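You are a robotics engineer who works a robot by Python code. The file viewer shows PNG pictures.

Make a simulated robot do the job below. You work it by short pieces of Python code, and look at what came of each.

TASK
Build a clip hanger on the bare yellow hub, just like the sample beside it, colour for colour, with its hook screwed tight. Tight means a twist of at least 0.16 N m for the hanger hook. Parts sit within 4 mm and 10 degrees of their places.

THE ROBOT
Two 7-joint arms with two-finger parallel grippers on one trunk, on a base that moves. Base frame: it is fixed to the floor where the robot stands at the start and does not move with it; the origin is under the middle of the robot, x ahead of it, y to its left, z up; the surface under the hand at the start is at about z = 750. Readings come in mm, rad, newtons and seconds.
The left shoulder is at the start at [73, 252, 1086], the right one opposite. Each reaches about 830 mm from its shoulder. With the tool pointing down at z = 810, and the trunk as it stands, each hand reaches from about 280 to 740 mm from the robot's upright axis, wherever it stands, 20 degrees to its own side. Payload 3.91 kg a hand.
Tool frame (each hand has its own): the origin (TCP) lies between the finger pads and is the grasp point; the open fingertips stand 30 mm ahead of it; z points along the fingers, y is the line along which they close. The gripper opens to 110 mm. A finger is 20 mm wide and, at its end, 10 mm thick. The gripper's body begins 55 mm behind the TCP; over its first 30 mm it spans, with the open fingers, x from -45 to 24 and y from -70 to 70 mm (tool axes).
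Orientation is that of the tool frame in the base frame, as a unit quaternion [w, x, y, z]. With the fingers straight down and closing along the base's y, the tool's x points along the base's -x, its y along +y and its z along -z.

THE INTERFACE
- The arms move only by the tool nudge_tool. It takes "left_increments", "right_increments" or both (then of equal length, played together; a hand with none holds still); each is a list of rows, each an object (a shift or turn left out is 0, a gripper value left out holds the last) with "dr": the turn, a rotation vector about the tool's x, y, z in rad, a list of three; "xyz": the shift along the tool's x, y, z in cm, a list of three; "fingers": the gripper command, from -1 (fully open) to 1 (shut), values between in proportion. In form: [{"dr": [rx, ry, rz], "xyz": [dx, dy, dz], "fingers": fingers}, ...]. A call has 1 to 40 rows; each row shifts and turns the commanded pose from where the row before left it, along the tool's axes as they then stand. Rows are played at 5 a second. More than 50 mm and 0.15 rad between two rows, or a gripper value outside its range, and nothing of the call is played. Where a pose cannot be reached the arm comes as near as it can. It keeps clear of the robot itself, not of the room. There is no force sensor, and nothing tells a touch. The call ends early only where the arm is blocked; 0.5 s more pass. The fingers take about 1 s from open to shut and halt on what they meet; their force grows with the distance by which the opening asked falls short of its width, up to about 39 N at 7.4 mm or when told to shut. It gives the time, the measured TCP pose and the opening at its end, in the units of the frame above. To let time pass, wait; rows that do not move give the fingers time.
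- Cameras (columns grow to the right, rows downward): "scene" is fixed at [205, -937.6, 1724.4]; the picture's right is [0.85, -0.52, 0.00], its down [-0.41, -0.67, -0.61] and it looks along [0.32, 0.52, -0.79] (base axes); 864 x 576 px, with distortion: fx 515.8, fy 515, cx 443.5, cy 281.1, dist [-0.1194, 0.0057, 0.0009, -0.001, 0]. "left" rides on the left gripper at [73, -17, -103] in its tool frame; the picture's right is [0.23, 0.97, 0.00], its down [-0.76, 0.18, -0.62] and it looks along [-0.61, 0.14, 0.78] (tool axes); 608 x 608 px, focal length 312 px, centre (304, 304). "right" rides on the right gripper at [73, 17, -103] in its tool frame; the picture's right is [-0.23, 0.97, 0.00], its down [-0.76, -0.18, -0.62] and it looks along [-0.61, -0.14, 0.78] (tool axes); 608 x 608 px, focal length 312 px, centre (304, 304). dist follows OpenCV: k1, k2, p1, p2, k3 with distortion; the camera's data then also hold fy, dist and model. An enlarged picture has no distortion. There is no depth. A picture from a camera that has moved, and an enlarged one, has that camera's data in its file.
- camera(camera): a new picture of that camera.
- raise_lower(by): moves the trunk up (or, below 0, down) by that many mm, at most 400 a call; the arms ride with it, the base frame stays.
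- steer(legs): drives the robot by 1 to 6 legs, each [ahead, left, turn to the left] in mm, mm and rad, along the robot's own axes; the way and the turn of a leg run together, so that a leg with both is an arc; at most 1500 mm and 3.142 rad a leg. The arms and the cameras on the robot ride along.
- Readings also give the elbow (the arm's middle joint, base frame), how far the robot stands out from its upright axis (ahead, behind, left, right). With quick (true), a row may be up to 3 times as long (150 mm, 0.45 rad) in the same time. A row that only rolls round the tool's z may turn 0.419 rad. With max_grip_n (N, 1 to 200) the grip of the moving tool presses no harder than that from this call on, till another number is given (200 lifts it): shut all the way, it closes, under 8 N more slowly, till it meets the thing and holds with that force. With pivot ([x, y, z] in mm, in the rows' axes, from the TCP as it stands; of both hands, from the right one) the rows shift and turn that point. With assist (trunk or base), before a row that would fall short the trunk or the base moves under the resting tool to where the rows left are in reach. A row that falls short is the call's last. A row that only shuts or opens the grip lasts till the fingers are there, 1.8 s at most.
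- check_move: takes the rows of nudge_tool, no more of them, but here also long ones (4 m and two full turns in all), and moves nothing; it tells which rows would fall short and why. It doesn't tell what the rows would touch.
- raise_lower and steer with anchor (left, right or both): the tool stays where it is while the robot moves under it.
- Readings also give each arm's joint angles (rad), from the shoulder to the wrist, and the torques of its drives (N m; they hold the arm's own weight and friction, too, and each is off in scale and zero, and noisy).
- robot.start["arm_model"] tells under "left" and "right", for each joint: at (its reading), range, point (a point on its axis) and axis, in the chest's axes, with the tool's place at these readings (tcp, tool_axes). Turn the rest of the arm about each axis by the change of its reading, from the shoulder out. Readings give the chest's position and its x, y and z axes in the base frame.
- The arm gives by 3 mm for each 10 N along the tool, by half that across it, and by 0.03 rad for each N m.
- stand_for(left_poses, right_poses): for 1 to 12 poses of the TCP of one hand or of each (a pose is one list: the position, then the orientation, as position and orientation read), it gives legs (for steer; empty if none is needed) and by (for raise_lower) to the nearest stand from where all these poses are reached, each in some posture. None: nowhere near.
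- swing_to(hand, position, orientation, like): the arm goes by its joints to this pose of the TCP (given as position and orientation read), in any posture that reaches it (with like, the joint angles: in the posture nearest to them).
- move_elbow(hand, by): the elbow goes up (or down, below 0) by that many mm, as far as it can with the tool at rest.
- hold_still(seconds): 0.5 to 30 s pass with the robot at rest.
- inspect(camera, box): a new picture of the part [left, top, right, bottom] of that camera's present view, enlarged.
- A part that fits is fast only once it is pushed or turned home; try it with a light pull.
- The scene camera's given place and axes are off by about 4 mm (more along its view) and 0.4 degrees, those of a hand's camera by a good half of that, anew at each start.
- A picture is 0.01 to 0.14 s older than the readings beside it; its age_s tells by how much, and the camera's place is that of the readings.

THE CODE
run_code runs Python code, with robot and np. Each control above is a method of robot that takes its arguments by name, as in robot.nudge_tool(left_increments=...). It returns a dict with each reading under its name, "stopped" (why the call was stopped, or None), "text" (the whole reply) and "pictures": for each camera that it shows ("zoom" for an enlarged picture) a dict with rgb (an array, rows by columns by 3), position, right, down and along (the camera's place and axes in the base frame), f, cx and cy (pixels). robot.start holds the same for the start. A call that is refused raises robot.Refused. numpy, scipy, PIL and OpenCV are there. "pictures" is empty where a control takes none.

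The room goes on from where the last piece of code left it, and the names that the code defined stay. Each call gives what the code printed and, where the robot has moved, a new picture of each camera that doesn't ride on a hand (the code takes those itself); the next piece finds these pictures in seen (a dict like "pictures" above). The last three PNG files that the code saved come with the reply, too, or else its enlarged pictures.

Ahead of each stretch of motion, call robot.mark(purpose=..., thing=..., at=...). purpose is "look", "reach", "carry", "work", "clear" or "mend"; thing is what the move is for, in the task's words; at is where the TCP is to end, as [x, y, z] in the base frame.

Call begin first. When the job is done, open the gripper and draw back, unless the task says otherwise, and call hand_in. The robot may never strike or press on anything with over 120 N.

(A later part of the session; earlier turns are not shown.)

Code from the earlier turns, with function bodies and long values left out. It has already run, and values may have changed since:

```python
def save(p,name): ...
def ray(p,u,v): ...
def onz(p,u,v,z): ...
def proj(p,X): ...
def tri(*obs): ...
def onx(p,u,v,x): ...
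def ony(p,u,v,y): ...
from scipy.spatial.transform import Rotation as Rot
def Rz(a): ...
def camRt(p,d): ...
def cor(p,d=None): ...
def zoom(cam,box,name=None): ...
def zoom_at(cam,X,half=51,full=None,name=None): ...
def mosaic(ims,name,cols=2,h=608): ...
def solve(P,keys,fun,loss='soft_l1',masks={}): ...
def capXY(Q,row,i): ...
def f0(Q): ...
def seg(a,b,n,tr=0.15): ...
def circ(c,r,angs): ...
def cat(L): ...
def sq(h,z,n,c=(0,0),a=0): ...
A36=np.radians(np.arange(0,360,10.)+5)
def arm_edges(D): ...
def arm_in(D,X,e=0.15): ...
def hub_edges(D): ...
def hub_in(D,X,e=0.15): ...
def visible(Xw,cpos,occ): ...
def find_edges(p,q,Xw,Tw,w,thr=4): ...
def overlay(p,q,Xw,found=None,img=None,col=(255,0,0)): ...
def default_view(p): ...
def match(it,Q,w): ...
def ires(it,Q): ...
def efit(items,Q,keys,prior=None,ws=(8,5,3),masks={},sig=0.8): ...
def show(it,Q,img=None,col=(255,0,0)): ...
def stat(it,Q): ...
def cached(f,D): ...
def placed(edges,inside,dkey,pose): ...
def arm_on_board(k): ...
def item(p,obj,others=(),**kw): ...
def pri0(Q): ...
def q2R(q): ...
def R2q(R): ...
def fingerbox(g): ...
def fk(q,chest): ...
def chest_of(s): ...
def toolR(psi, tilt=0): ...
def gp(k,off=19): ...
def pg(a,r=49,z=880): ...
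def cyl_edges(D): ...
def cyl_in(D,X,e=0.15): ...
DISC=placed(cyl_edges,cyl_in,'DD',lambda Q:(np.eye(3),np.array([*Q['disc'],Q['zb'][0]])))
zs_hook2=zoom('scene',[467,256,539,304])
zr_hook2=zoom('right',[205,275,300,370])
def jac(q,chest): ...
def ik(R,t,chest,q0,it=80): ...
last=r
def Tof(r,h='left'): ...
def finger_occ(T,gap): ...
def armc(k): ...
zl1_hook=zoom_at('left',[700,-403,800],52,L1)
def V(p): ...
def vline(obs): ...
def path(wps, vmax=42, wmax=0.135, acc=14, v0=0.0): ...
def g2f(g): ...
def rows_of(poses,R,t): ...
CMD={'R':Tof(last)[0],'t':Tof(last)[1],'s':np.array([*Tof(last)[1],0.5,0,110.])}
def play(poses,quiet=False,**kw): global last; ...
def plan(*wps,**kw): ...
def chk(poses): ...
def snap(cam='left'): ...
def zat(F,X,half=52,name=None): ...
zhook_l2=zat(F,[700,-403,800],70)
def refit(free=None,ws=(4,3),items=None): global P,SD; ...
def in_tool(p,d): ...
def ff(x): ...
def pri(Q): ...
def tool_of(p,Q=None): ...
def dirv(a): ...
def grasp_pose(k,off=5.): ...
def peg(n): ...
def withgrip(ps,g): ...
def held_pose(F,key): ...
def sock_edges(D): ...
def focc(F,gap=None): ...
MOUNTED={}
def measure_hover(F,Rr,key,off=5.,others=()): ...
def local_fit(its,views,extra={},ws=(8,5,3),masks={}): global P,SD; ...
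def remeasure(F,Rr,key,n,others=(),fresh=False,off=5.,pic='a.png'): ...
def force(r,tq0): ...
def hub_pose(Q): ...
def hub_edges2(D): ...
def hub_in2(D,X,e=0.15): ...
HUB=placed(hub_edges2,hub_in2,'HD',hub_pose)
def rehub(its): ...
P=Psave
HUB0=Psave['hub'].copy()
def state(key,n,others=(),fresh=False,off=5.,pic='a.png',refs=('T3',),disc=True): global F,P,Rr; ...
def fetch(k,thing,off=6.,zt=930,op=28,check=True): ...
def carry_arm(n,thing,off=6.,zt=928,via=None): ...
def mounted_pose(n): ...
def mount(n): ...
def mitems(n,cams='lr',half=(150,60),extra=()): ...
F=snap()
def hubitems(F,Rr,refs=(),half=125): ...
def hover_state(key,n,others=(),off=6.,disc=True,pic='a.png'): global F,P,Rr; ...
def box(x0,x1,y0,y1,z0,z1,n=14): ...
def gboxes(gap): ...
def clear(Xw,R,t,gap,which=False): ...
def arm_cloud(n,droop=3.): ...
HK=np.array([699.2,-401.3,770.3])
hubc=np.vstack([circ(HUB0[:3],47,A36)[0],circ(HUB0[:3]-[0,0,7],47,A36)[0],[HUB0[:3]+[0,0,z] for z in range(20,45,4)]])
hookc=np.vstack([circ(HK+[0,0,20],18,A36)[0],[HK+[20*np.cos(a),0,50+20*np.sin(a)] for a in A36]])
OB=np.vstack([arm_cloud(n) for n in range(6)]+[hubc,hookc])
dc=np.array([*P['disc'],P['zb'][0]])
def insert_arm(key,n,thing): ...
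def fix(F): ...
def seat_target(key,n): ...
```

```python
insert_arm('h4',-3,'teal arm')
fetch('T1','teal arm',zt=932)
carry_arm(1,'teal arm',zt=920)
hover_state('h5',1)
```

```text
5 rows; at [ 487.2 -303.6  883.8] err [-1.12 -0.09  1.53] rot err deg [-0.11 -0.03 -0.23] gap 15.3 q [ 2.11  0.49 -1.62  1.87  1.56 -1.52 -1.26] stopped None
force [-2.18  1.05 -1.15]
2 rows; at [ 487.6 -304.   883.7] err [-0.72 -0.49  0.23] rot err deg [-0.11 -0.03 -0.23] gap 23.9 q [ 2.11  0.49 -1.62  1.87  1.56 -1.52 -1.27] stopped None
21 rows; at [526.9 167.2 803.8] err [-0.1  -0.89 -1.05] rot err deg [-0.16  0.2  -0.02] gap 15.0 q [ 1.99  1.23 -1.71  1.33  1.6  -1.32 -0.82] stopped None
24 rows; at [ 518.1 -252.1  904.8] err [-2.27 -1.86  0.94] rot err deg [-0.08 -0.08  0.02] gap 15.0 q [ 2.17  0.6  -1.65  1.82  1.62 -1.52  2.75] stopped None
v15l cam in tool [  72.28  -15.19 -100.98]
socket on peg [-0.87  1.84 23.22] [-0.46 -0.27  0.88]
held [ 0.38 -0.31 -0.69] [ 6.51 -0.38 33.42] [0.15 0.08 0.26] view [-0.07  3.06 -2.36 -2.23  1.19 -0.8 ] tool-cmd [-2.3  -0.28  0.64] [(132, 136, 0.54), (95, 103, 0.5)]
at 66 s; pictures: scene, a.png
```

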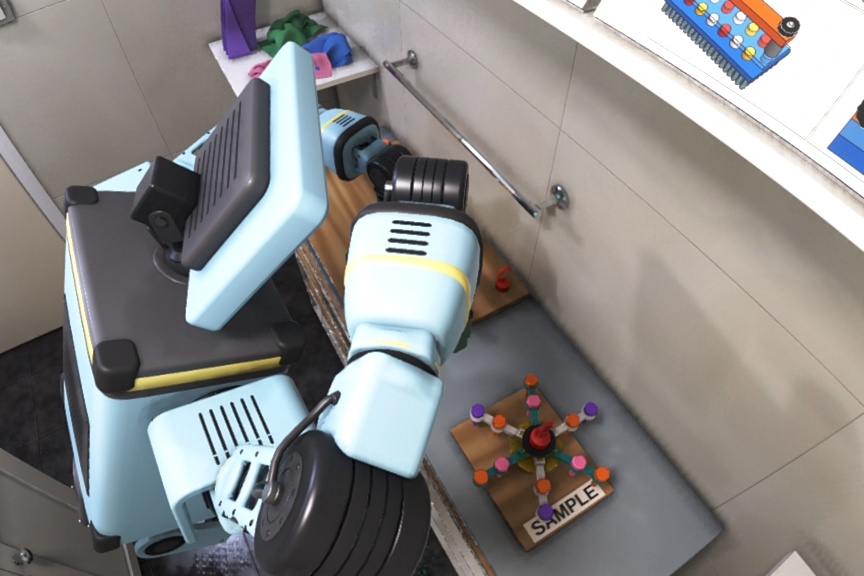

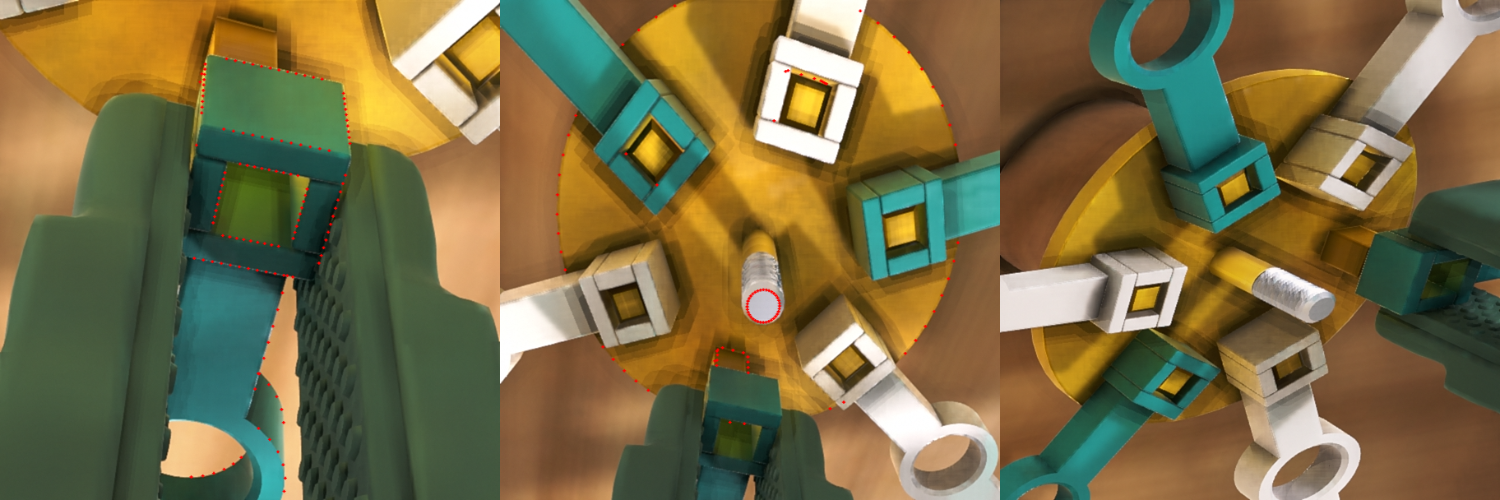

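```python
insert_arm('h5',1,'teal arm')
def tcp_for(tip,psi,tilt): return np.array(tip)-toolR(psi,tilt)@[0,0,30]
for psi,tilt in ((-78,-12),(-80,-12),(-76,-13),(-75,-14)):
    tip=dc+[0,0,1.3+10*abs(np.sin(np.radians(tilt)))]; t=tcp_for(tip,psi,tilt); R=toolR(psi,tilt)
    for lat in ([0,0,0],[0.05,-0.2,0],[0,-0.3,0],[-0.05,-0.25,0]):
        cs=[clear(OB,R,t+h*(np.array(lat)+[0,0,1]),66) for h in range(0,110,10)]
        dd=[np.min(np.hypot(*(OB[(OB[:,2]>840)&(OB[:,2]<862)][:,:2]-(dc+h*np.array(lat))[:2]).T))-29 for h in (66,90)]
        print(psi,tilt,lat,np.round(cs,1),np.round(dd,1))
```

```text
6 rows; at [ 522.7 -249.4  882. ] err [2.52 0.57 1.32] rot err deg [-0.09 -0.24 -0.11] gap 15.0 q [ 2.13  0.6  -1.67  1.8   1.58 -1.49  2.73] stopped None
force [-0.15 -1.61 -3.82]
2 rows; at [ 520.8 -250.1  881.6] err [ 0.62 -0.13 -0.28] rot err deg [-0.08 -0.08 -0.11] gap 24.2 q [ 2.13  0.59 -1.67  1.81  1.57 -1.49  2.73] stopped None
-78 -12 [0, 0, 0] [ 6.7  9.7  9.1  7.   5.   3.4  1.3  0.2 -0.4  9.4 19.2] [0.1 0.1]
-78 -12 [0.05, -0.2, 0] [ 6.7 11.7 13.1 13.1 13.  13.4 13.4 14.  15.6 20.2 28. ] [ 8.4 11.9]
-78 -12 [0, -0.3, 0] [ 6.7 12.5 14.2 13.6 12.9 12.4 11.9 15.8 15.7 18.1 24.9] [15.7 21.9]
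-78 -12 [-0.05, -0.25, 0] [ 6.7 12.  13.4 12.4 11.4 10.5  9.5 13.3 12.5 14.5 21.7] [14.8 20.4]
-80 -12 [0, 0, 0] [ 7.2 10.9 10.3  8.3  6.2  4.6  2.5  1.4  0.4  9.7 19.4] [0.1 0.1]
-80 -12 [0.05, -0.2, 0] [ 7.2 12.9 14.4 14.3 14.2 14.7 14.6 15.2 16.8 21.3 28.1] [ 8.4 11.9]
-80 -12 [0, -0.3, 0] [ 7.2 13.  14.  13.5 12.9 12.5 12.  15.7 16.  18.1 24.8] [15.7 21.9]
-80 -12 [-0.05, -0.25, 0] [ 7.2 12.7 13.1 12.2 11.3 10.4  9.6 13.1 12.7 14.5 21.5] [14.8 20.4]
-76 -13 [0, 0, 0] [ 7.   9.6  8.7  6.4  4.2  2.4  0.2 -1.1 -0.3  9.4 19.2] [0.1 0.1]
-76 -13 [0.05, -0.2, 0] [ 7.  11.6 12.7 12.4 12.2 12.5 12.2 12.8 14.3 19.3 27.4] [ 8.4 11.9]
-76 -13 [0, -0.3, 0] [ 7.  12.4 14.3 13.6 12.8 12.3 11.9 15.9 15.5 18.3 25.3] [15.7 21.9]
-76 -13 [-0.05, -0.25, 0] [ 7.  11.8 13.2 12.5 11.4 10.4  9.4 13.1 12.2 14.7 22.1] [14.8 20.4]
-75 -14 [0, 0, 0] [ 7.7 10.1  8.8  6.4  4.   2.1 -0.4 -1.7 -0.1  9.6 19.3] [0.1 0.1]
-75 -14 [0.05, -0.2, 0] [ 7.7 12.1 12.8 12.4 12.  12.1 11.6 12.2 13.7 19.  27.2] [ 8.4 11.9]
-75 -14 [0, -0.3, 0] [ 7.7 12.9 14.3 13.6 12.9 12.4 12.  15.8 15.5 18.6 25.6] [15.7 21.9]
-75 -14 [-0.05, -0.25, 0] [ 7.7 12.3 13.3 12.5 11.4 10.3  9.5 13.  12.1 14.9 22.5] [14.8 20.4]
at 69 s; pictures: scene
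```

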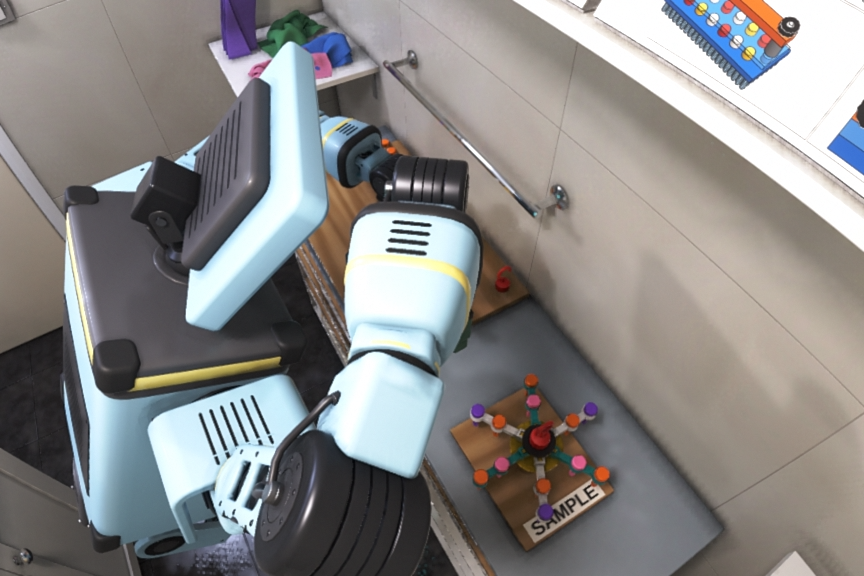

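```python
psi,tilt=-80,-12; lat=np.array([0.03,-0.23,1])
tipd=dc+[0,0,1.4+10*abs(np.sin(np.radians(tilt)))]; gd=tcp_for(tipd,psi,tilt); s=CMD['s']
ps=plan(((s[0],s[1],935,s[3],0,24),22,25),((*(gd+125*lat),psi,tilt,66),30,42),((*(gd+16*lat),psi,tilt,66),0,28))
print(min(clear(OB,toolR(p[3],p[4]),p[:3],p[5]) for p in ps[2:]),len(ps)); 
assert chk(ps)['text'].startswith('every')
robot.mark(purpose='reach',thing='black disc',at=[float(x) for x in gd])
r=play(ps)
F=snap(); FO=focc(F,F['gap']); mo=[m[1] for m in MOUNTED.values()]
i1=item(zat(F,dc+[0,0,5],110),DISC,[FO]+mo,ws=3,sg=2)
local_fit([i1],[F['vid']],ws=(10,6,3)); print(stat(i1,P),P[F['vid']]*[1e3,1e3,1e3,1,1,1],'tool-cmd',tool_of(F)[1]-CMD['t'])
Rr=snap('right'); Rr['vid']='vr'; P['vr']=np.zeros(6)
mosaic([F['rgb'],show(i1,P),zat(Rr,dc+[0,0,50],90)['rgb']],'a.png',cols=3)
```

```text
11.630851053122141 29
every row is in reach
29 rows; at [ 592.1 -388.2  817.4] err [ 1.07 -0.8  -1.77] rot err deg [-0.11  0.09 -0.12] gap 66.3 q [ 2.01 -0.03 -1.72  1.02  1.5  -1.59 -0.34] stopped None
v16l cam in tool [  73.33  -18.46 -101.11]
(81, 81, 0.8) [ 0.9   0.62  0.11  0.57  0.16 -1.23] tool-cmd [-0.03  0.13 -1.97]
at 75 s; pictures: scene, a.png
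```

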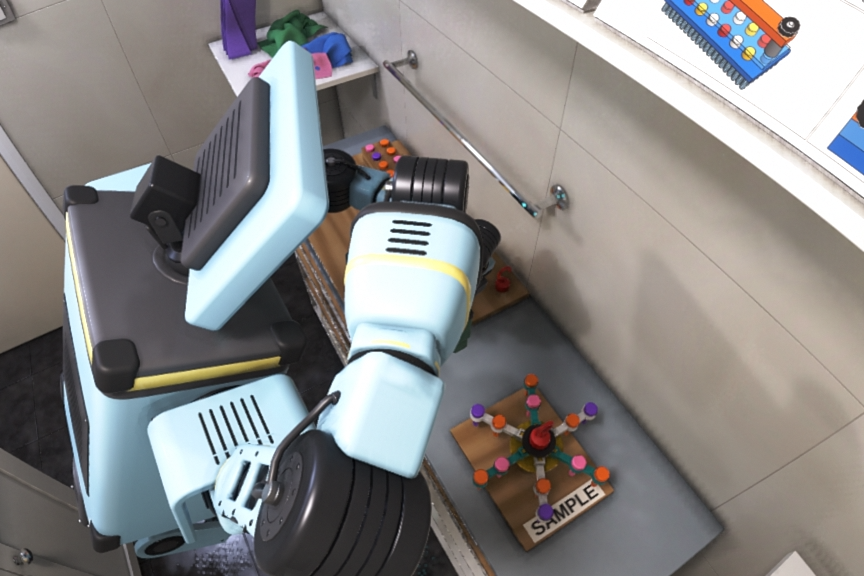

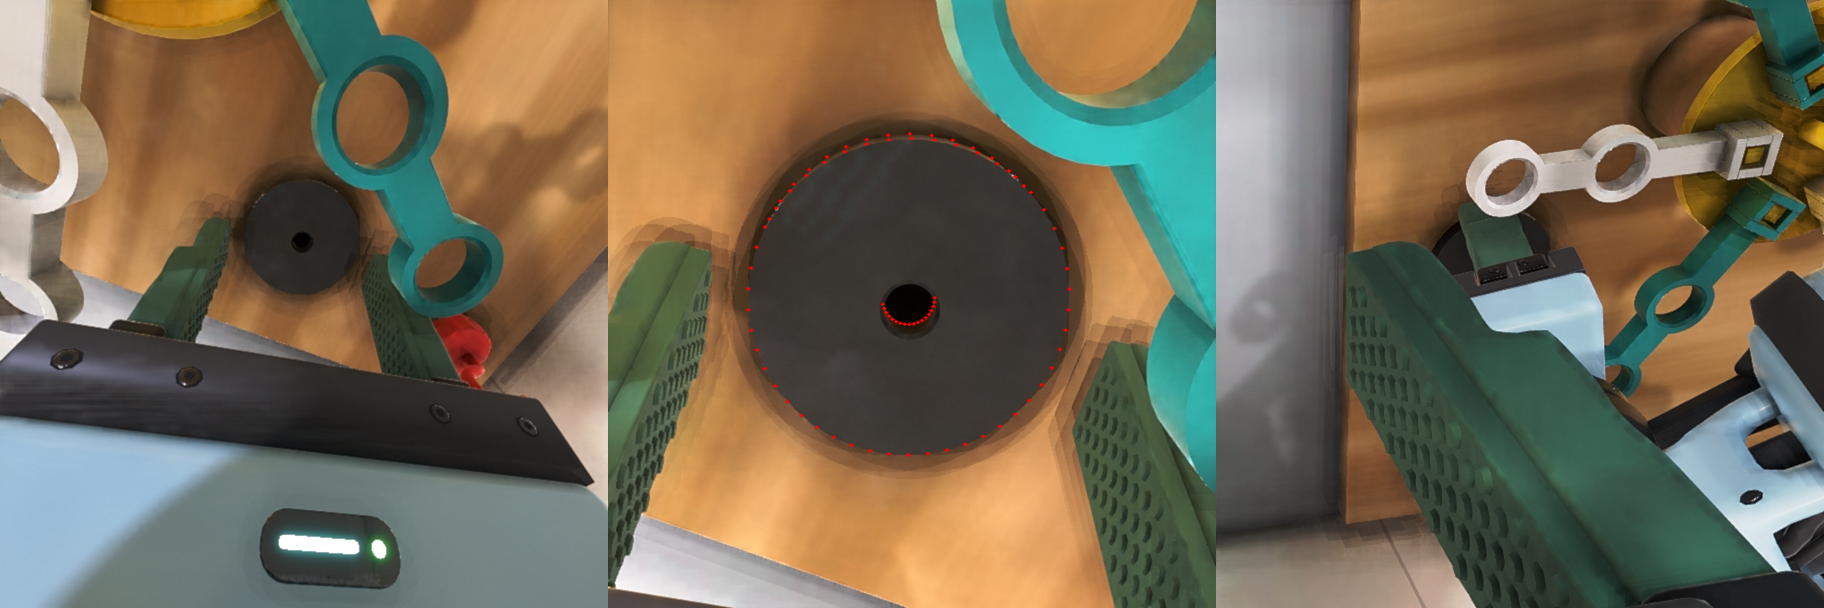

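```python
fix(F)
r=play(withgrip(plan(((*gd,psi,tilt,65),0,6)),0))
assert 53<r['left_finger_gap']<60 and not r['stopped']
hd=toolR(psi,tilt).T@(dc-gd)   # disc bottom centre in the tool frame
psi2=-50
def at(Xw,psi,tilt,h): return np.array(Xw)-toolR(psi,tilt)@h
stud=HUB0[:3]+[0,0,41.2]
robot.mark(purpose='carry',thing='black disc',at=[float(x) for x in at(HUB0[:3]+[0,0,19.5],psi2,tilt,hd)])
ps=plan(((*(gd+20*lat),psi,tilt,0),0,14),((*(gd+132*lat),psi,tilt,0),28,32),((*at(stud+[0,0,15],psi2,tilt,hd),psi2,tilt,0),8,32),((*at(stud+[0,0,6],psi2,tilt,hd),psi2,tilt,0),0,10))
r=play(ps)
F=snap(); Rr=snap('right'); Rr['vid']='vr'; P['vr']=np.zeros(6)
zd=zat(F,stud+[0,0,10],125); zr=zat(Rr,stud,60)
mosaic([F['rgb'],zd['rgb'],zr['rgb']],'a.png',cols=3)
```

```text
4 rows; at [ 592.3 -384.   803.2] err [ 1.75 -0.28  0.03] rot err deg [-0.35 -0.02 -0.05] gap 55.4 q [ 1.98 -0.03 -1.72  1.01  1.48 -1.57 -0.35] stopped None
12 rows; at [ 525.9 -292.   928.2] err [ 2.45 -0.99  0.32] rot err deg [-0.1   0.09  0.03] gap 55.4 q [ 2.18  0.37 -1.59  1.58  1.71 -1.77  0.34] stopped None
v17l cam in tool [  74.46  -16.96 -102.85]
at 80 s; pictures: scene, a.png
```

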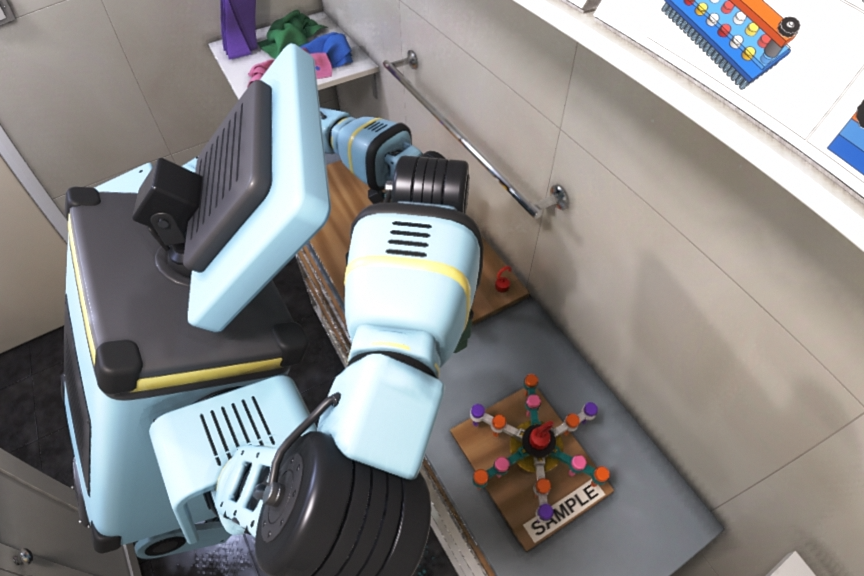

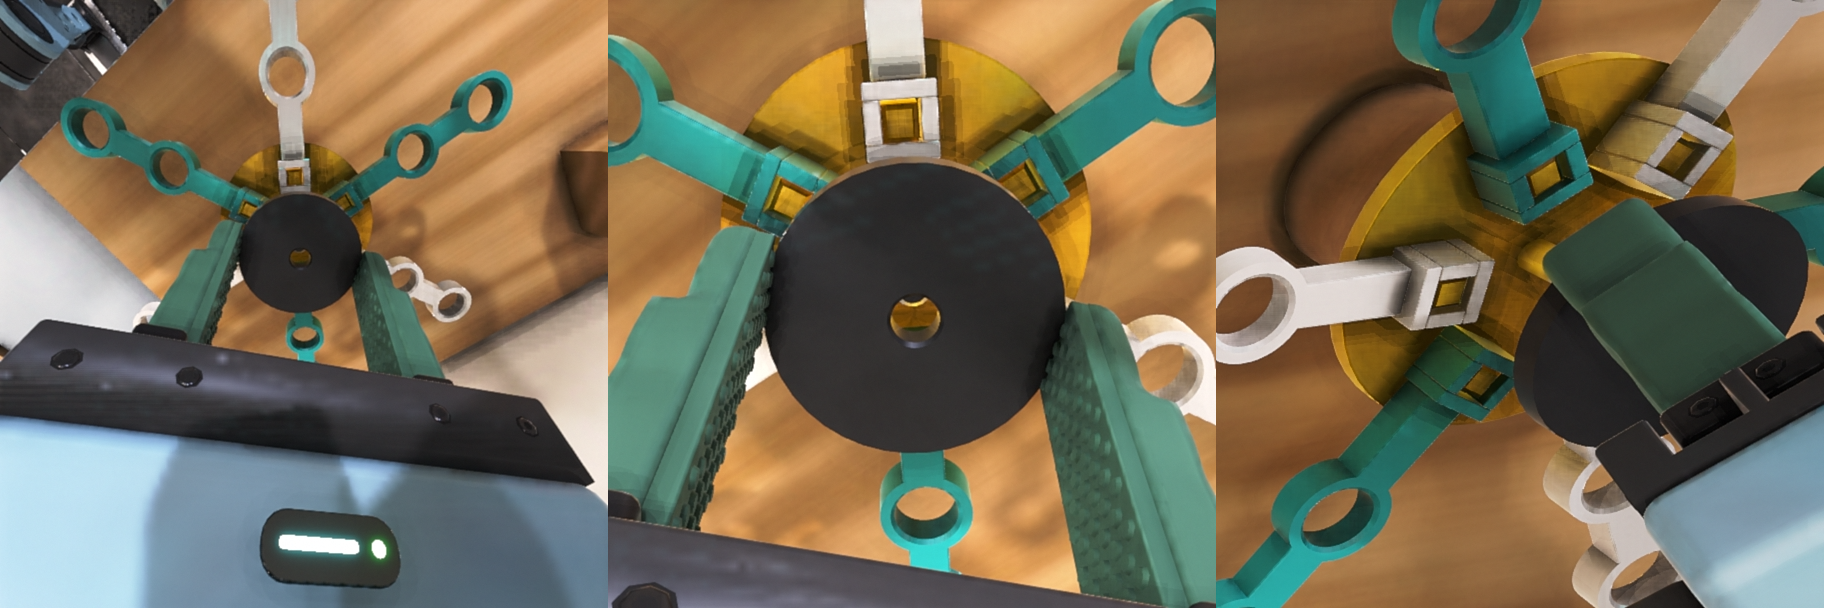

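```python
def held_gen(F,key,tilt):
    R0=toolR(0,tilt).T
    def f(Q):
        Rt,tt=tool_of(F,Q); h=Q[key]
        return Rt@R0@Rot.from_rotvec(h[:3]).as_matrix(), Rt@h[3:]+tt
    return f
P['hd']=np.r_[0,0,0,hd]
HDI=placed(cyl_edges,cyl_in,'DD',held_gen(F,'hd',tilt)); FO=focc(F,57.5); mo=[m[1] for m in MOUNTED.values()]
zfull=zat(F,stud+toolR(psi2,tilt)@[40,0,0],230)
its=[item(zd,HDI,[FO],ws=2,sg=1.3),item(zr,HDI,[FO],ws=1.5),item(zd,HUB,[FO,HDI[1]]+mo,ws=2,sg=1.2),item(zr,HUB,[FO,HDI[1]]+mo,ws=1.5)]
ex={'hd':(P['hd'].copy(),np.array([.03,.05,.0001,3,1,2]))}
for n in (1,2,3):
    its.append(item(zfull,MOUNTED[n],[FO,HDI[1],HUB[1]],ws=1.5,sg=1.2)); ex['m%d'%n]=(np.array([0,np.radians(3),0,-.35,0,1.4]),np.array([.01,.005,.01,.2,.3,.3]))
for n in (3,4):
    its.append(item(zr,MOUNTED[n],[FO,HDI[1],HUB[1]],ws=1.2,sg=1.2)); ex['m%d'%n]=(np.array([0,np.radians(3),0,-.35,0,1.4]),np.array([.01,.005,.01,.2,.3,.3]))
local_fit(its,[F['vid'],'vr'],ex,ws=(10,6,4,3))
Rw,tw=held_gen(F,'hd',tilt)(P); print('disc-stud',tw-stud,np.degrees(Rot.from_matrix(Rw).apply([0,0,1])[:2]),P['hd'],hd,[stat(i,P) for i in its],'tool-cmd',tool_of(F)[1]-CMD['t'])
for n in (1,2,3,4): print(np.degrees(P['m%d'%n][:3]),P['m%d'%n][3:])
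mosaic([show(its[2],P,img=show(its[0],P),col=(0,0,255)),show(its[3],P,img=show(its[1],P),col=(0,0,255)),show(its[4],P,img=show(its[6],P))],'a.png',cols=3)
```

```text
disc-stud [ 1.88 -1.18  6.15] [ 0.04 -0.11] [ 0.    0.    0.   -1.72 -0.11 34.19] [-0.72 -0.   33.4 ] [(75, 75, 0.46), (20, 28, 0.22), (57, 57, 0.23), (61, 61, 0.26), (172, 172, 0.32), (126, 186, 0.34), (137, 173, 0.31), (49, 198, 1.04), (108, 198, 0.27)] tool-cmd [ 1.61 -0.24  1.14]
[-0.05  3.13 -0.24] [-0.29 -0.37  1.18]
[-0.05  3.15 -0.4 ] [-0.3  -0.36  1.35]
[ 0.07  2.86 -0.32] [-0.18 -0.17  1.58]
[-0.22  3.08 -1.76] [-0.45 -0.95  1.37]
at 80 s; pictures: a.png
```

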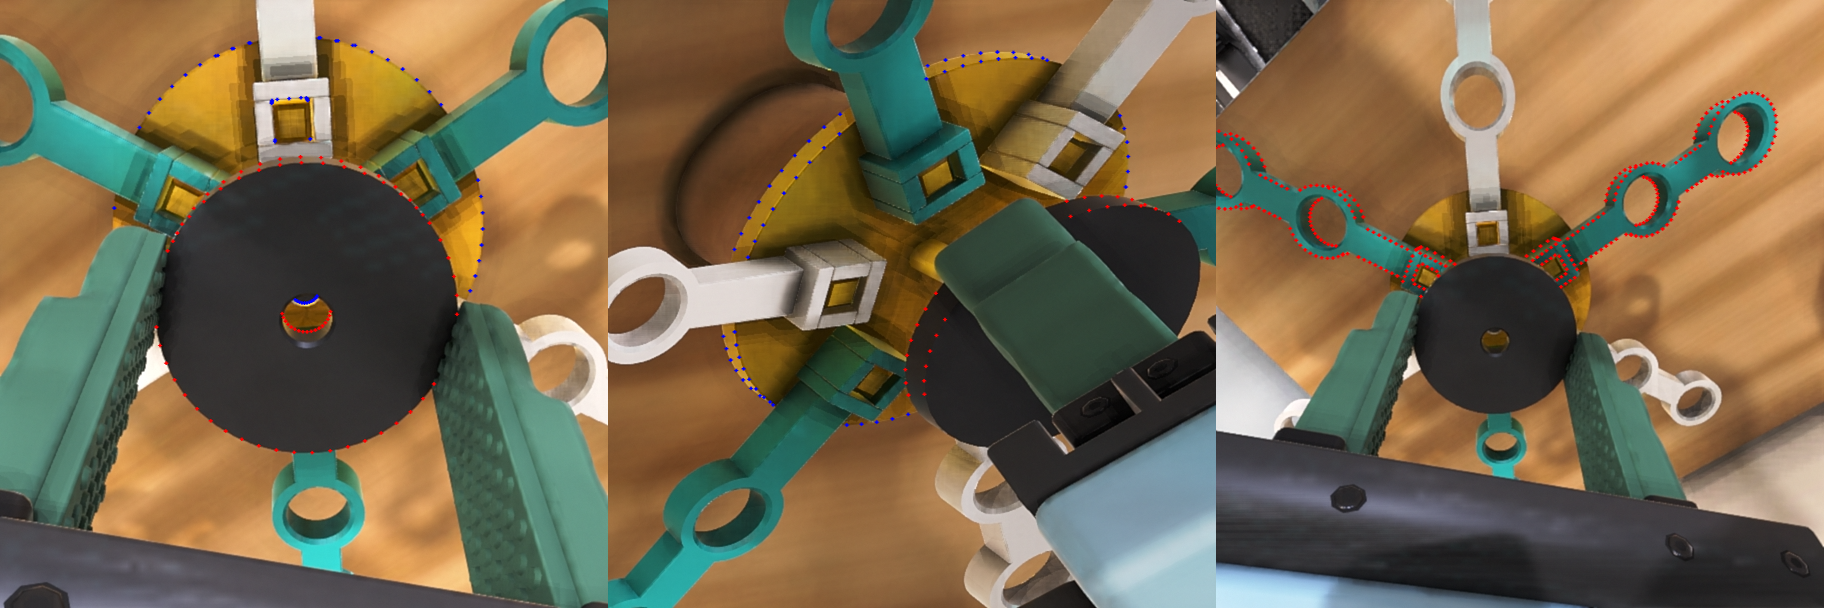

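```python
fix(F); hd=P['hd'][3:].copy(); tq0=np.array(last['left_joint torques'])
tg=at(HUB0[:3]+[0,0,19.7],psi2,tilt,hd)
r=play(plan(((*(tg+[0,0,24.5]),psi2,tilt,0),0.5,2.5),((*tg,psi2,tilt,0),0,6)))
f=force(r,tq0); print(f); assert r['left_position'][2]-tg[2]<4.5 and f[2]>-15
robot.mark(purpose='clear',thing='black disc',at=[float(x) for x in tg])
s=CMD['s'].copy(); s[5]=65; r=play(np.array([s]))
F=snap(); Rr=snap('right'); Rr['vid']='vr'; P['vr']=np.zeros(6)
mosaic([zat(F,stud,150)['rgb'],zat(Rr,stud,52)['rgb']],'a.png')
RAIL=np.array([[693.5+0.0294*(y+464),y,1069] for y in np.arange(-480,130,5.)])
def railclear(R,t,gap):
    w=t-190*R[:,2]; return min(np.linalg.norm(RAIL-w,axis=1).min()-58-9,clear(RAIL,R,t,gap)-9)
OB2=np.vstack([arm_cloud(n) for n in range(6)]+[hubc])
for psi_ in (-20,-10,0,10):
  for tl in (15,18,22):
    R=toolR(psi_,tl); t=tcp_for(HK+[0,0,7],psi_,tl); print(psi_,tl,round(clear(OB2,R,t,46),1),round(railclear(R,t,46),1),np.linalg.norm(t-190*R[:,2]-fk(np.array(last['left_joint angles']),chest_of(last))[2][1]).round())
```

```text
6 rows; at [ 523.5 -290.7  903. ] err [ 0.48 -0.39  1.64] rot err deg [-0.16 -0.01 -0.08] gap 55.4 q [ 2.14  0.38 -1.61  1.6   1.67 -1.74  0.34] stopped None
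[-1.57  1.28 -1.16]
1 rows; at [ 523.4 -290.4  902.9] err [ 0.38 -0.09  1.54] rot err deg [-0.26  0.02  0.08] gap 65.4 q [ 2.14  0.38 -1.61  1.6   1.67 -1.74  0.34] stopped None
v18l cam in tool [  74.66  -15.93 -102.13]
-20 15 19.4 21.9 612.0
-20 18 16.4 29.0 602.0
-20 22 13.3 43.0 589.0
-10 15 26.4 25.0 614.0
-10 18 21.4 34.5 604.0
-10 22 14.5 50.2 591.0
0 15 18.6 27.7 617.0
0 18 13.7 37.5 608.0
0 22 7.0 50.7 596.0
10 15 10.7 23.8 622.0
10 18 6.6 32.6 614.0
10 22 1.3 47.9 603.0
at 82 s; pictures: scene, a.png
```

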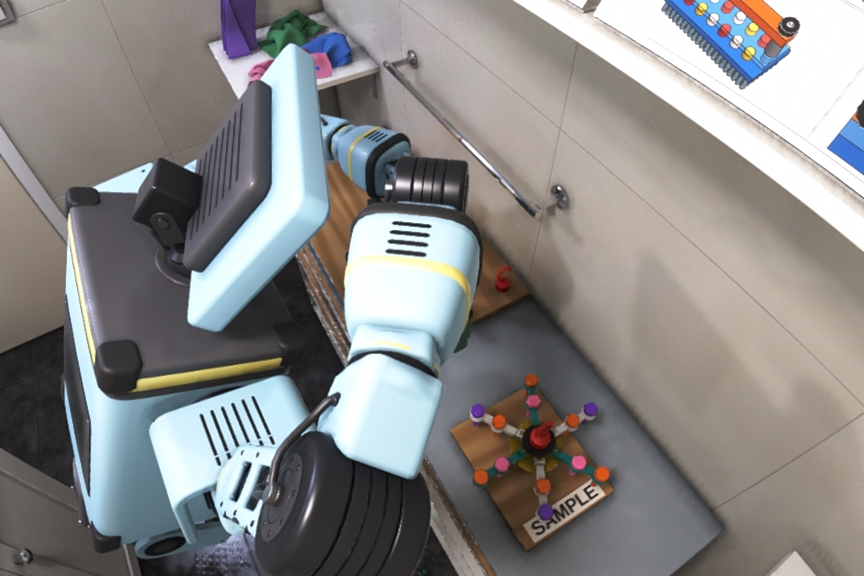

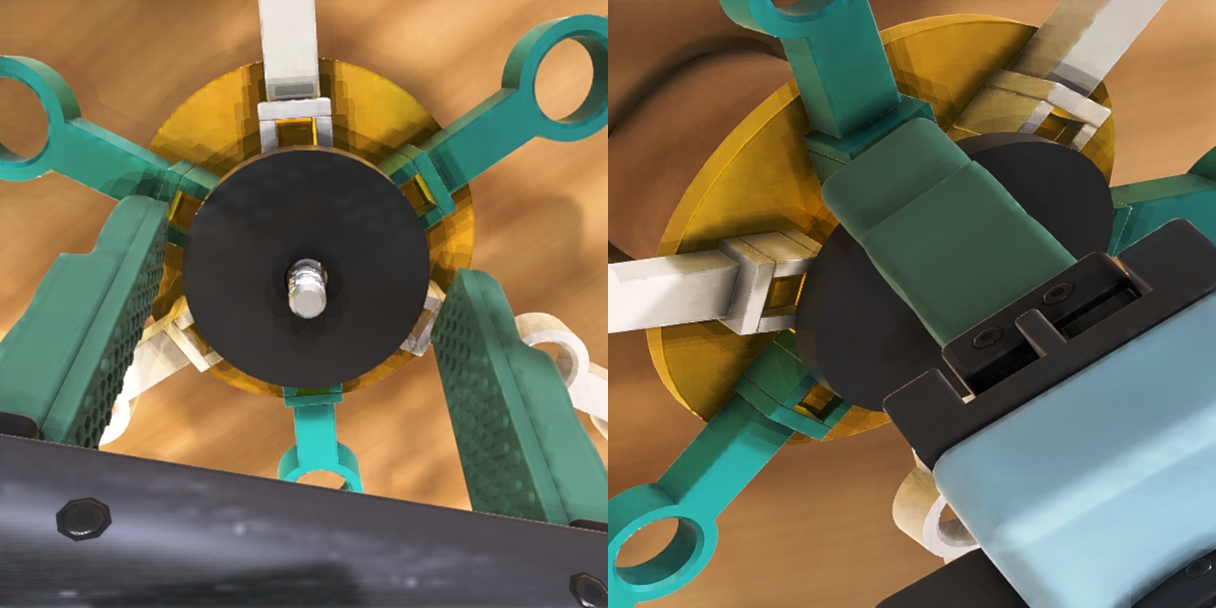

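```python
# knob dims: rmax, flute depth, h, flute phase, hook R, hook zc, tube r
def knob_r(D,a): return D[0]-D[1]*np.abs(np.sin(6*(a-D[3])))
def knob_edges(D):
    a=D[3]+np.radians(np.concatenate([np.array([5,15,25.])+30*k for k in range(12)])); L=[]
    for z in (0,D[2]):
        f=lambda a:np.stack([knob_r(D,a)*np.cos(a),knob_r(D,a)*np.sin(a),0*a+z],1)
        T=f(a+.01)-f(a-.01); L.append((f(a),T/np.linalg.norm(T,axis=1,keepdims=True)))
    return cat(L)
def knob_in(D,X,e=0.15):
    x,y,z=X[...,0],X[...,1],X[...,2]; r=np.hypot(x,y)
    o=(r<knob_r(D,np.arctan2(y,x))-e)&(z>e)&(z<D[2]-e+np.clip((D[0]-r)*.08,0,2))
    an=np.degrees(np.arctan2(z-D[5],x))
    return o|((np.hypot(np.hypot(x,z-D[5])-D[4],y)<D[6]-.35)&((an>-15)|(an<-88)))|((r<D[6])&(z>0)&(z<D[5]-D[4]))
def hook_item(p,pose,others=(),**kw):
    view=default_view(p); A=np.radians(np.arange(5,250,10.))
    def geo(Q):
        D=Q['KD']; R,t=pose(Q); X,T=cached(knob_edges,D); X=X@R.T+t; T=T@R.T
        C=np.stack([D[4]*np.cos(A),0*A,D[5]+D[4]*np.sin(A)],1)@R.T+t; U=np.stack([-np.sin(A),0*A,np.cos(A)],1)@R.T
        N=np.cross(U,C-np.array(p['position'])); N/=np.linalg.norm(N,axis=1,keepdims=True)
        return np.vstack([X,C+D[6]*N,C-D[6]*N]),np.vstack([T,U,U])
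    def occ(Q):
        R,t=pose(Q); return [lambda Y: knob_in(Q['KD'],(Y-t)@R)]+[o(Q) for o in others]
    return dict(p=p,geo=geo,occ=occ,view=view,**kw)
P['KD']=np.array([17.5,0.8,19,0,17,49,3.]); P['hk']=np.array([699.3,-400.5,0.])
hkpose=lambda Q:(Rz(Q['hk'][2]),np.array([Q['hk'][0],Q['hk'][1],Q['zb'][0]]))
zr_hook2['vid']='v0r'
ih=[hook_item(zs_hook2,hkpose,ws=1.5),hook_item(zr_hook2,hkpose),hook_item(zl1_hook,hkpose),hook_item(zhook_l2,hkpose,ws=2,sg=2)]
best=None
for ph in (0,10,20):
    Q=dict(P); Q['KD']=P['KD'].copy(); Q['KD'][3]=np.radians(ph)
    Q,_=efit(ih,Q,['hk','KD'],lambda Q:(Q['KD']-P['KD'])/np.array([1,.5,2,1,2,3,.5]),ws=(8,5,3))
    sc=sum(np.log1p(ires(i,Q)**2).sum() for i in ih)/sum(len(i['m'][0]) for i in ih); print(ph,Q['hk'],Q['KD'],sc)
    if best is None or sc<best[0]: best=(sc,Q)
P=best[1]
mosaic([show(i,P)[:,-608:] if i['p']['cam']!='scene' else show(i,P)[:,144:720] for i in ih],'a.png')
```

```text
0 [ 699.44 -399.93    0.02] [15.77 -1.15 16.67 -0.   15.85 51.45  3.31] 0.3347729127325307
10 [ 699.44 -399.94    0.02] [17.31  1.23 16.7   0.26 15.85 51.45  3.31] 0.3292659872318661
20 [ 699.45 -399.93    0.02] [17.31  1.22 16.7   0.26 15.85 51.45  3.31] 0.33541082627982155
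at 82 s; pictures: a.png
```

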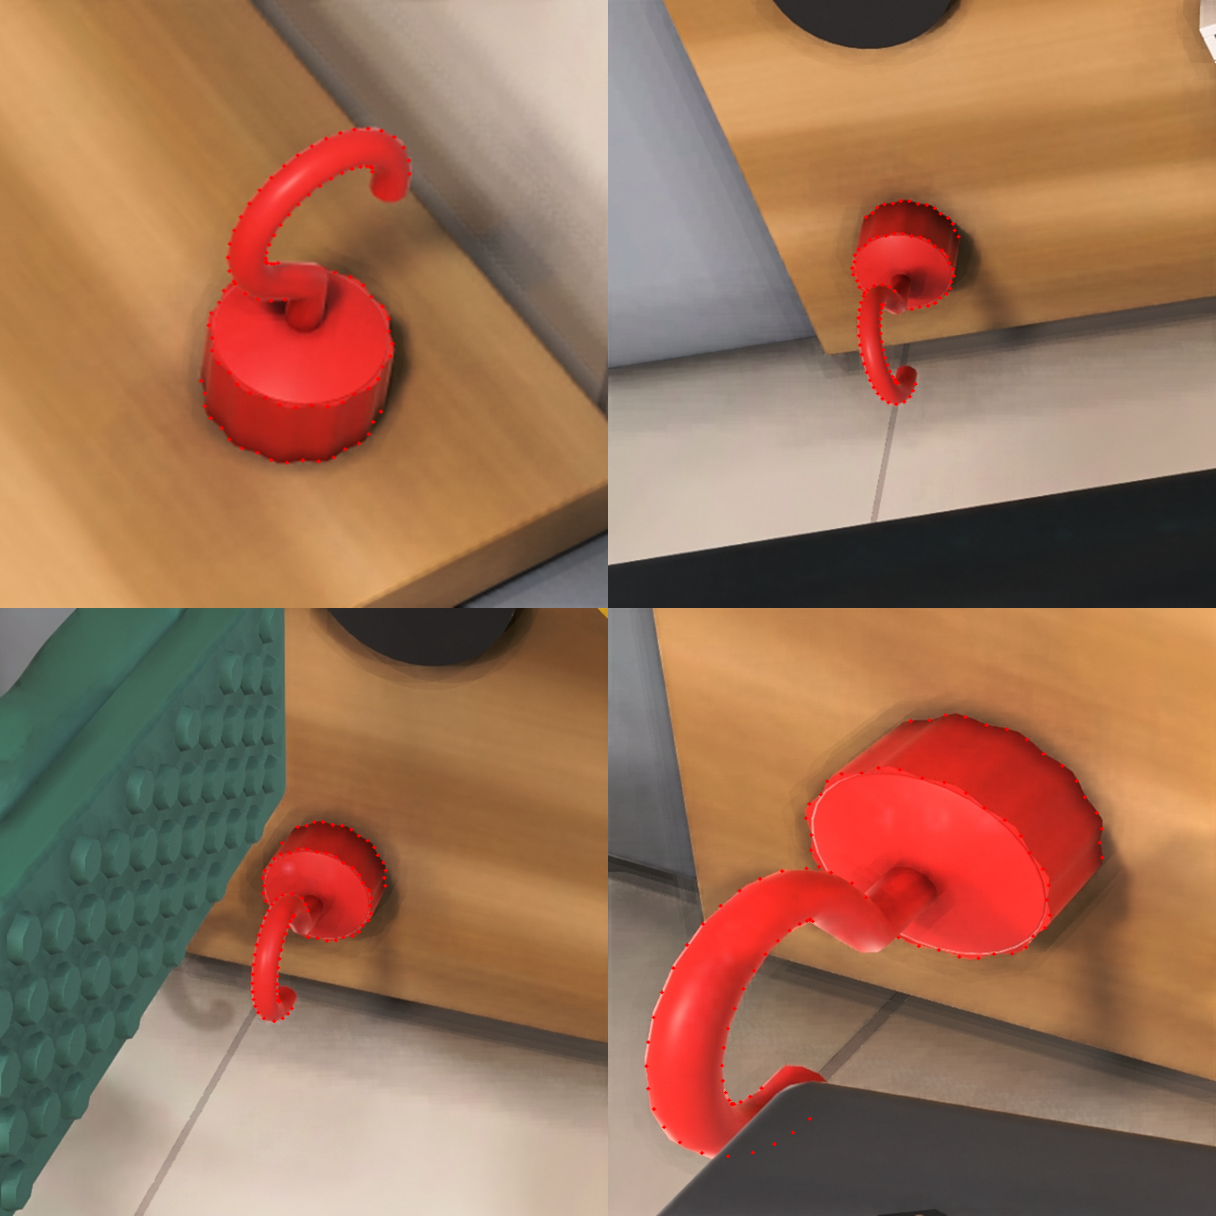

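```python
HK=np.array([P['hk'][0],P['hk'][1],P['zb'][0]]); psi=float(np.degrees(P['hk'][2])); tilt=17
gh=tcp_for(HK+[1.6,0,6.3],psi,tilt); s=CMD['s']
ps=withgrip(plan(((s[0],s[1],936,s[3],s[4],65),20,25),((645,-396,922,psi,tilt,50),35,42),((*(gh+[-3,0,28]),psi,tilt,47),14,30),((*gh,psi,tilt,46),0,10)),0)
print([round(clear(OB2,toolR(p[3],p[4]),p[:3],max(p[5],34))) for p in ps]); print([round(railclear(toolR(p[3],p[4]),p[:3],p[5])) for p in ps])
assert chk(ps)['text'].startswith('every')
assert min(railclear(toolR(p[3],p[4]),p[:3],p[5]) for p in ps)>10 and min(clear(OB2,toolR(p[3],p[4]),p[:3],max(p[5],34)) for p in ps[2:])>9
robot.mark(purpose='reach',thing='hanger hook',at=[float(x) for x in gh])
r=play(ps)
F=snap(); mosaic([F['rgb'],zat(F,HK+[0,0,20],110)['rgb']],'a.png')
```

```text
[15, 35, 37, 39, 41, 39, 38, 37, 34, 27, 30, 33, 21, 18, 16, 16]
[84, 83, 73, 65, 58, 53, 49, 46, 43, 26, 14, 13, 21, 28, 33, 33]
every row is in reach
16 rows; at [ 692.3 -400.   806.6] err [0.03 0.11 1.26] rot err deg [-0.13 -0.25 -0.2 ] gap 32.9 q [ 1.96 -0.06 -1.68  0.81  1.29 -1.22  0.95] stopped None
v19l cam in tool [  73.37  -16.   -101.48]
at 86 s; pictures: scene, a.png
```

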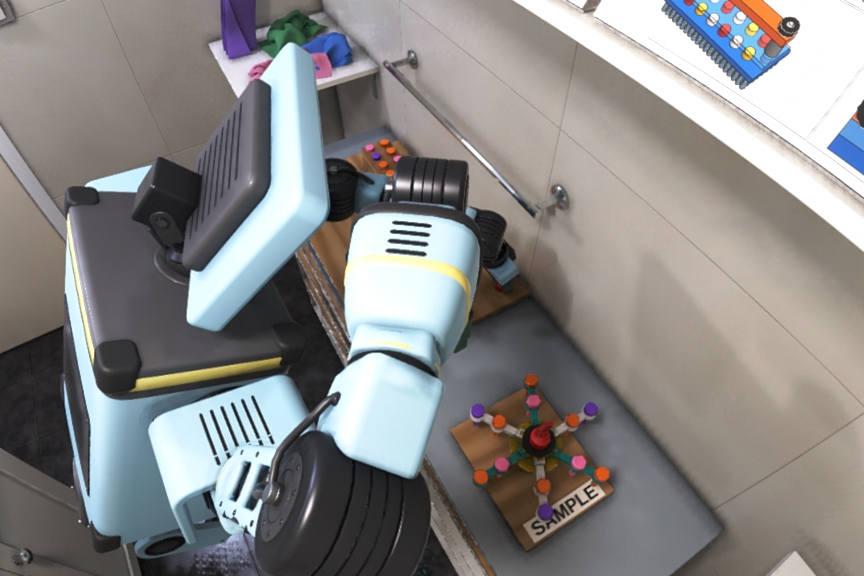

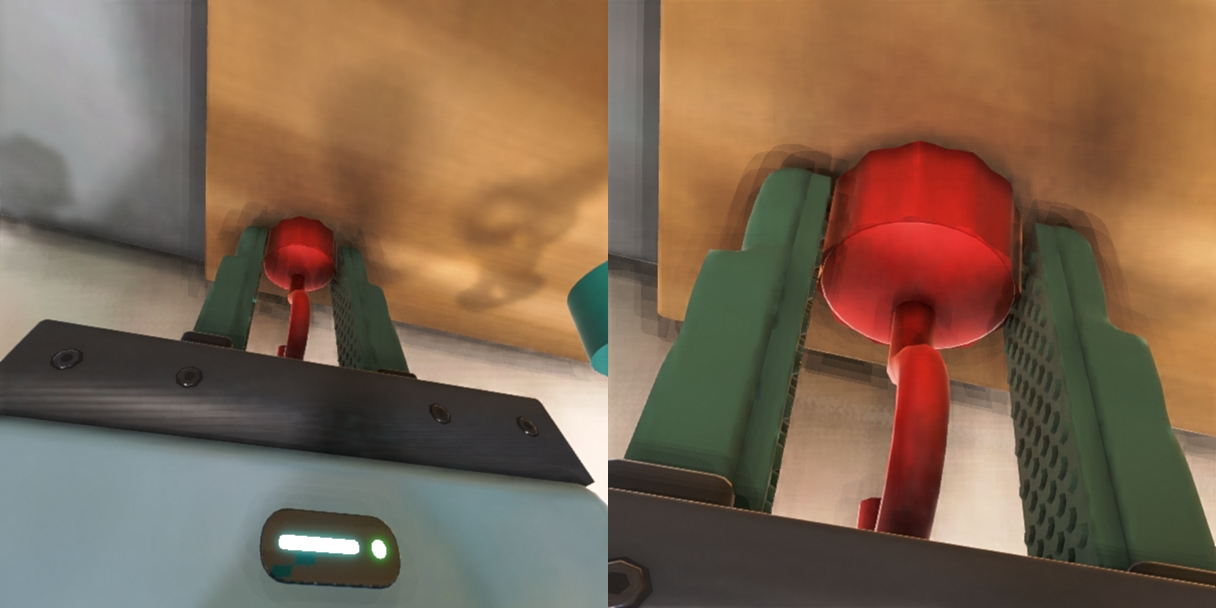

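```python
hh=toolR(psi,tilt).T@(HK-gh); psi2=60
ps=plan(((*(gh+[-3,0,28]),psi,tilt,0),12,16),((642,-394,925,psi+3,tilt,0),30,36),((*at(stud+[0,0,17],psi2,tilt,hh),psi2,tilt,0),9,42),((*at(stud+[0,0,6.5],psi2,tilt,hh),psi2,tilt,0),0,10))
print([round(clear(OB2,toolR(p[3],p[4]),p[:3],34)) for p in ps]); print([round(railclear(toolR(p[3],p[4]),p[:3],34)) for p in ps])
print([round(float(np.linalg.norm(OB2-(p[:3]+toolR(p[3],p[4])@hh),axis=1).min())) for p in ps])
assert chk(ps)['text'].startswith('every')
assert min(railclear(toolR(p[3],p[4]),p[:3],34) for p in ps)>10
robot.mark(purpose='carry',thing='hanger hook',at=[float(x) for x in at(stud,psi2,tilt,hh)])
r=play(ps)
P['dz']=np.array([0,0,19.6])
DM=placed(cyl_edges,cyl_in,'DD',lambda Q:(hub_pose(Q)[0],hub_pose(Q)[1]+Q['dz']))
def knob_occ(pose): return lambda Q:(lambda Y,R=pose(Q)[0],t=pose(Q)[1]: knob_in(Q['KD'],(Y-t)@R))
def hook_state(tilt,first=False,pic='a.png',gap=34.,right=True,freehub=False):
    global F,Rr
    F=snap(); Rr=snap('right'); Rr['vid']='vr'; P['vr']=np.zeros(6)
    pose=held_gen(F,'hh',tilt); FO=focc(F,gap); mo=[m[1] for m in MOUNTED.values()]; KO=knob_occ(pose)
    c=pose(P)[1]; zk=zat(F,c+[0,0,15],95); zh=zat(F,HUB0[:3]+[0,0,22],150); zr=zat(Rr,c+[0,0,5],60)
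    its=[hook_item(zk,pose,[FO],ws=2.5,sg=1.6),item(zh,HUB,[FO,KO,DM[1]]+mo,ws=2,sg=1.2),item(zh,DM,[FO,KO],ws=2,sg=1.5)]
    ex={'hh':(P['hh'].copy(),np.array([.03,.05,.1,3,1,2])),'dz':(np.array([0,0,19.4]),np.array([.6,.6,.6]))}
    for n in range(6):
        its.append(item(zh,MOUNTED[n],[FO,KO,DM[1],HUB[1]],ws=1.5,sg=2)); ex['m%d'%n]=(np.array([0,np.radians(3),0,-.3,-.2,1.35]),np.array([.005,.02,.015,.2,.3,.4]))
    if right: its+=[hook_item(zr,pose,[FO],ws=1.5,sg=1.3),item(zr,HUB,[FO,KO,DM[1]]+mo,ws=1.5)]
    local_fit(its,[F['vid']]+['vr']*right,ex,ws=(10,6,3))
    Rw,tw=pose(P); np.set_printoptions(precision=2)
    print('knob bottom - stud top',tw-stud,'lean',np.degrees(Rw[:2,2]),'held',np.degrees(P['hh'][:3]),P['hh'][3:],'disc',P['dz'],'tool-cmd',tool_of(F)[1]-CMD['t'],[stat(i,P)[::2] for i in its])
    ims=[show(its[0],P),show(its[2],P,img=show(its[1],P),col=(0,0,255)),show(its[-1],P,img=show(its[-2],P),col=(0,0,255)) if right else zr['rgb']]
    mosaic(ims,pic,cols=3); return its
P['hh']=np.r_[0,0,0,hh]
its=hook_state(tilt)
```

```text
[18, 28, 33, 29, 35, 40, 40, 41, 37, 27, 16, 19, 24, 19]
[26, 15, 13, 25, 40, 52, 63, 75, 88, 101, 114, 123, 129, 131]
[102, 90, 69, 53, 47, 40, 38, 40, 40, 37, 32, 17, 12, 4]
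every row is in reach
14 rows; at [ 518.4 -293.2  930.9] err [ 2.51 -0.75  0.35] rot err deg [-0.19 -0.12  0.05] gap 32.9 q [ 2.21  0.38 -1.62  1.8   1.47 -1.76  2.44] stopped None
v20l cam in tool [  71.5   -16.08 -102.97]
knob bottom - stud top [1.47 0.63 7.13] lean [0.23 0.95] held [-0.06  0.84 -0.14] [ 3.06 -0.22 35.81] disc [-0.28  0.63 19.6 ] tool-cmd [1.06 0.5  0.79] [(63, 0.53), (51, 0.39), (55, 0.4), (46, 1.15), (22, 0.16), (93, 0.43), (78, 0.39), (59, 0.33), (79, 0.41), (42, 0.38), (58, 0.33)]
at 89 s; pictures: scene, a.png
```

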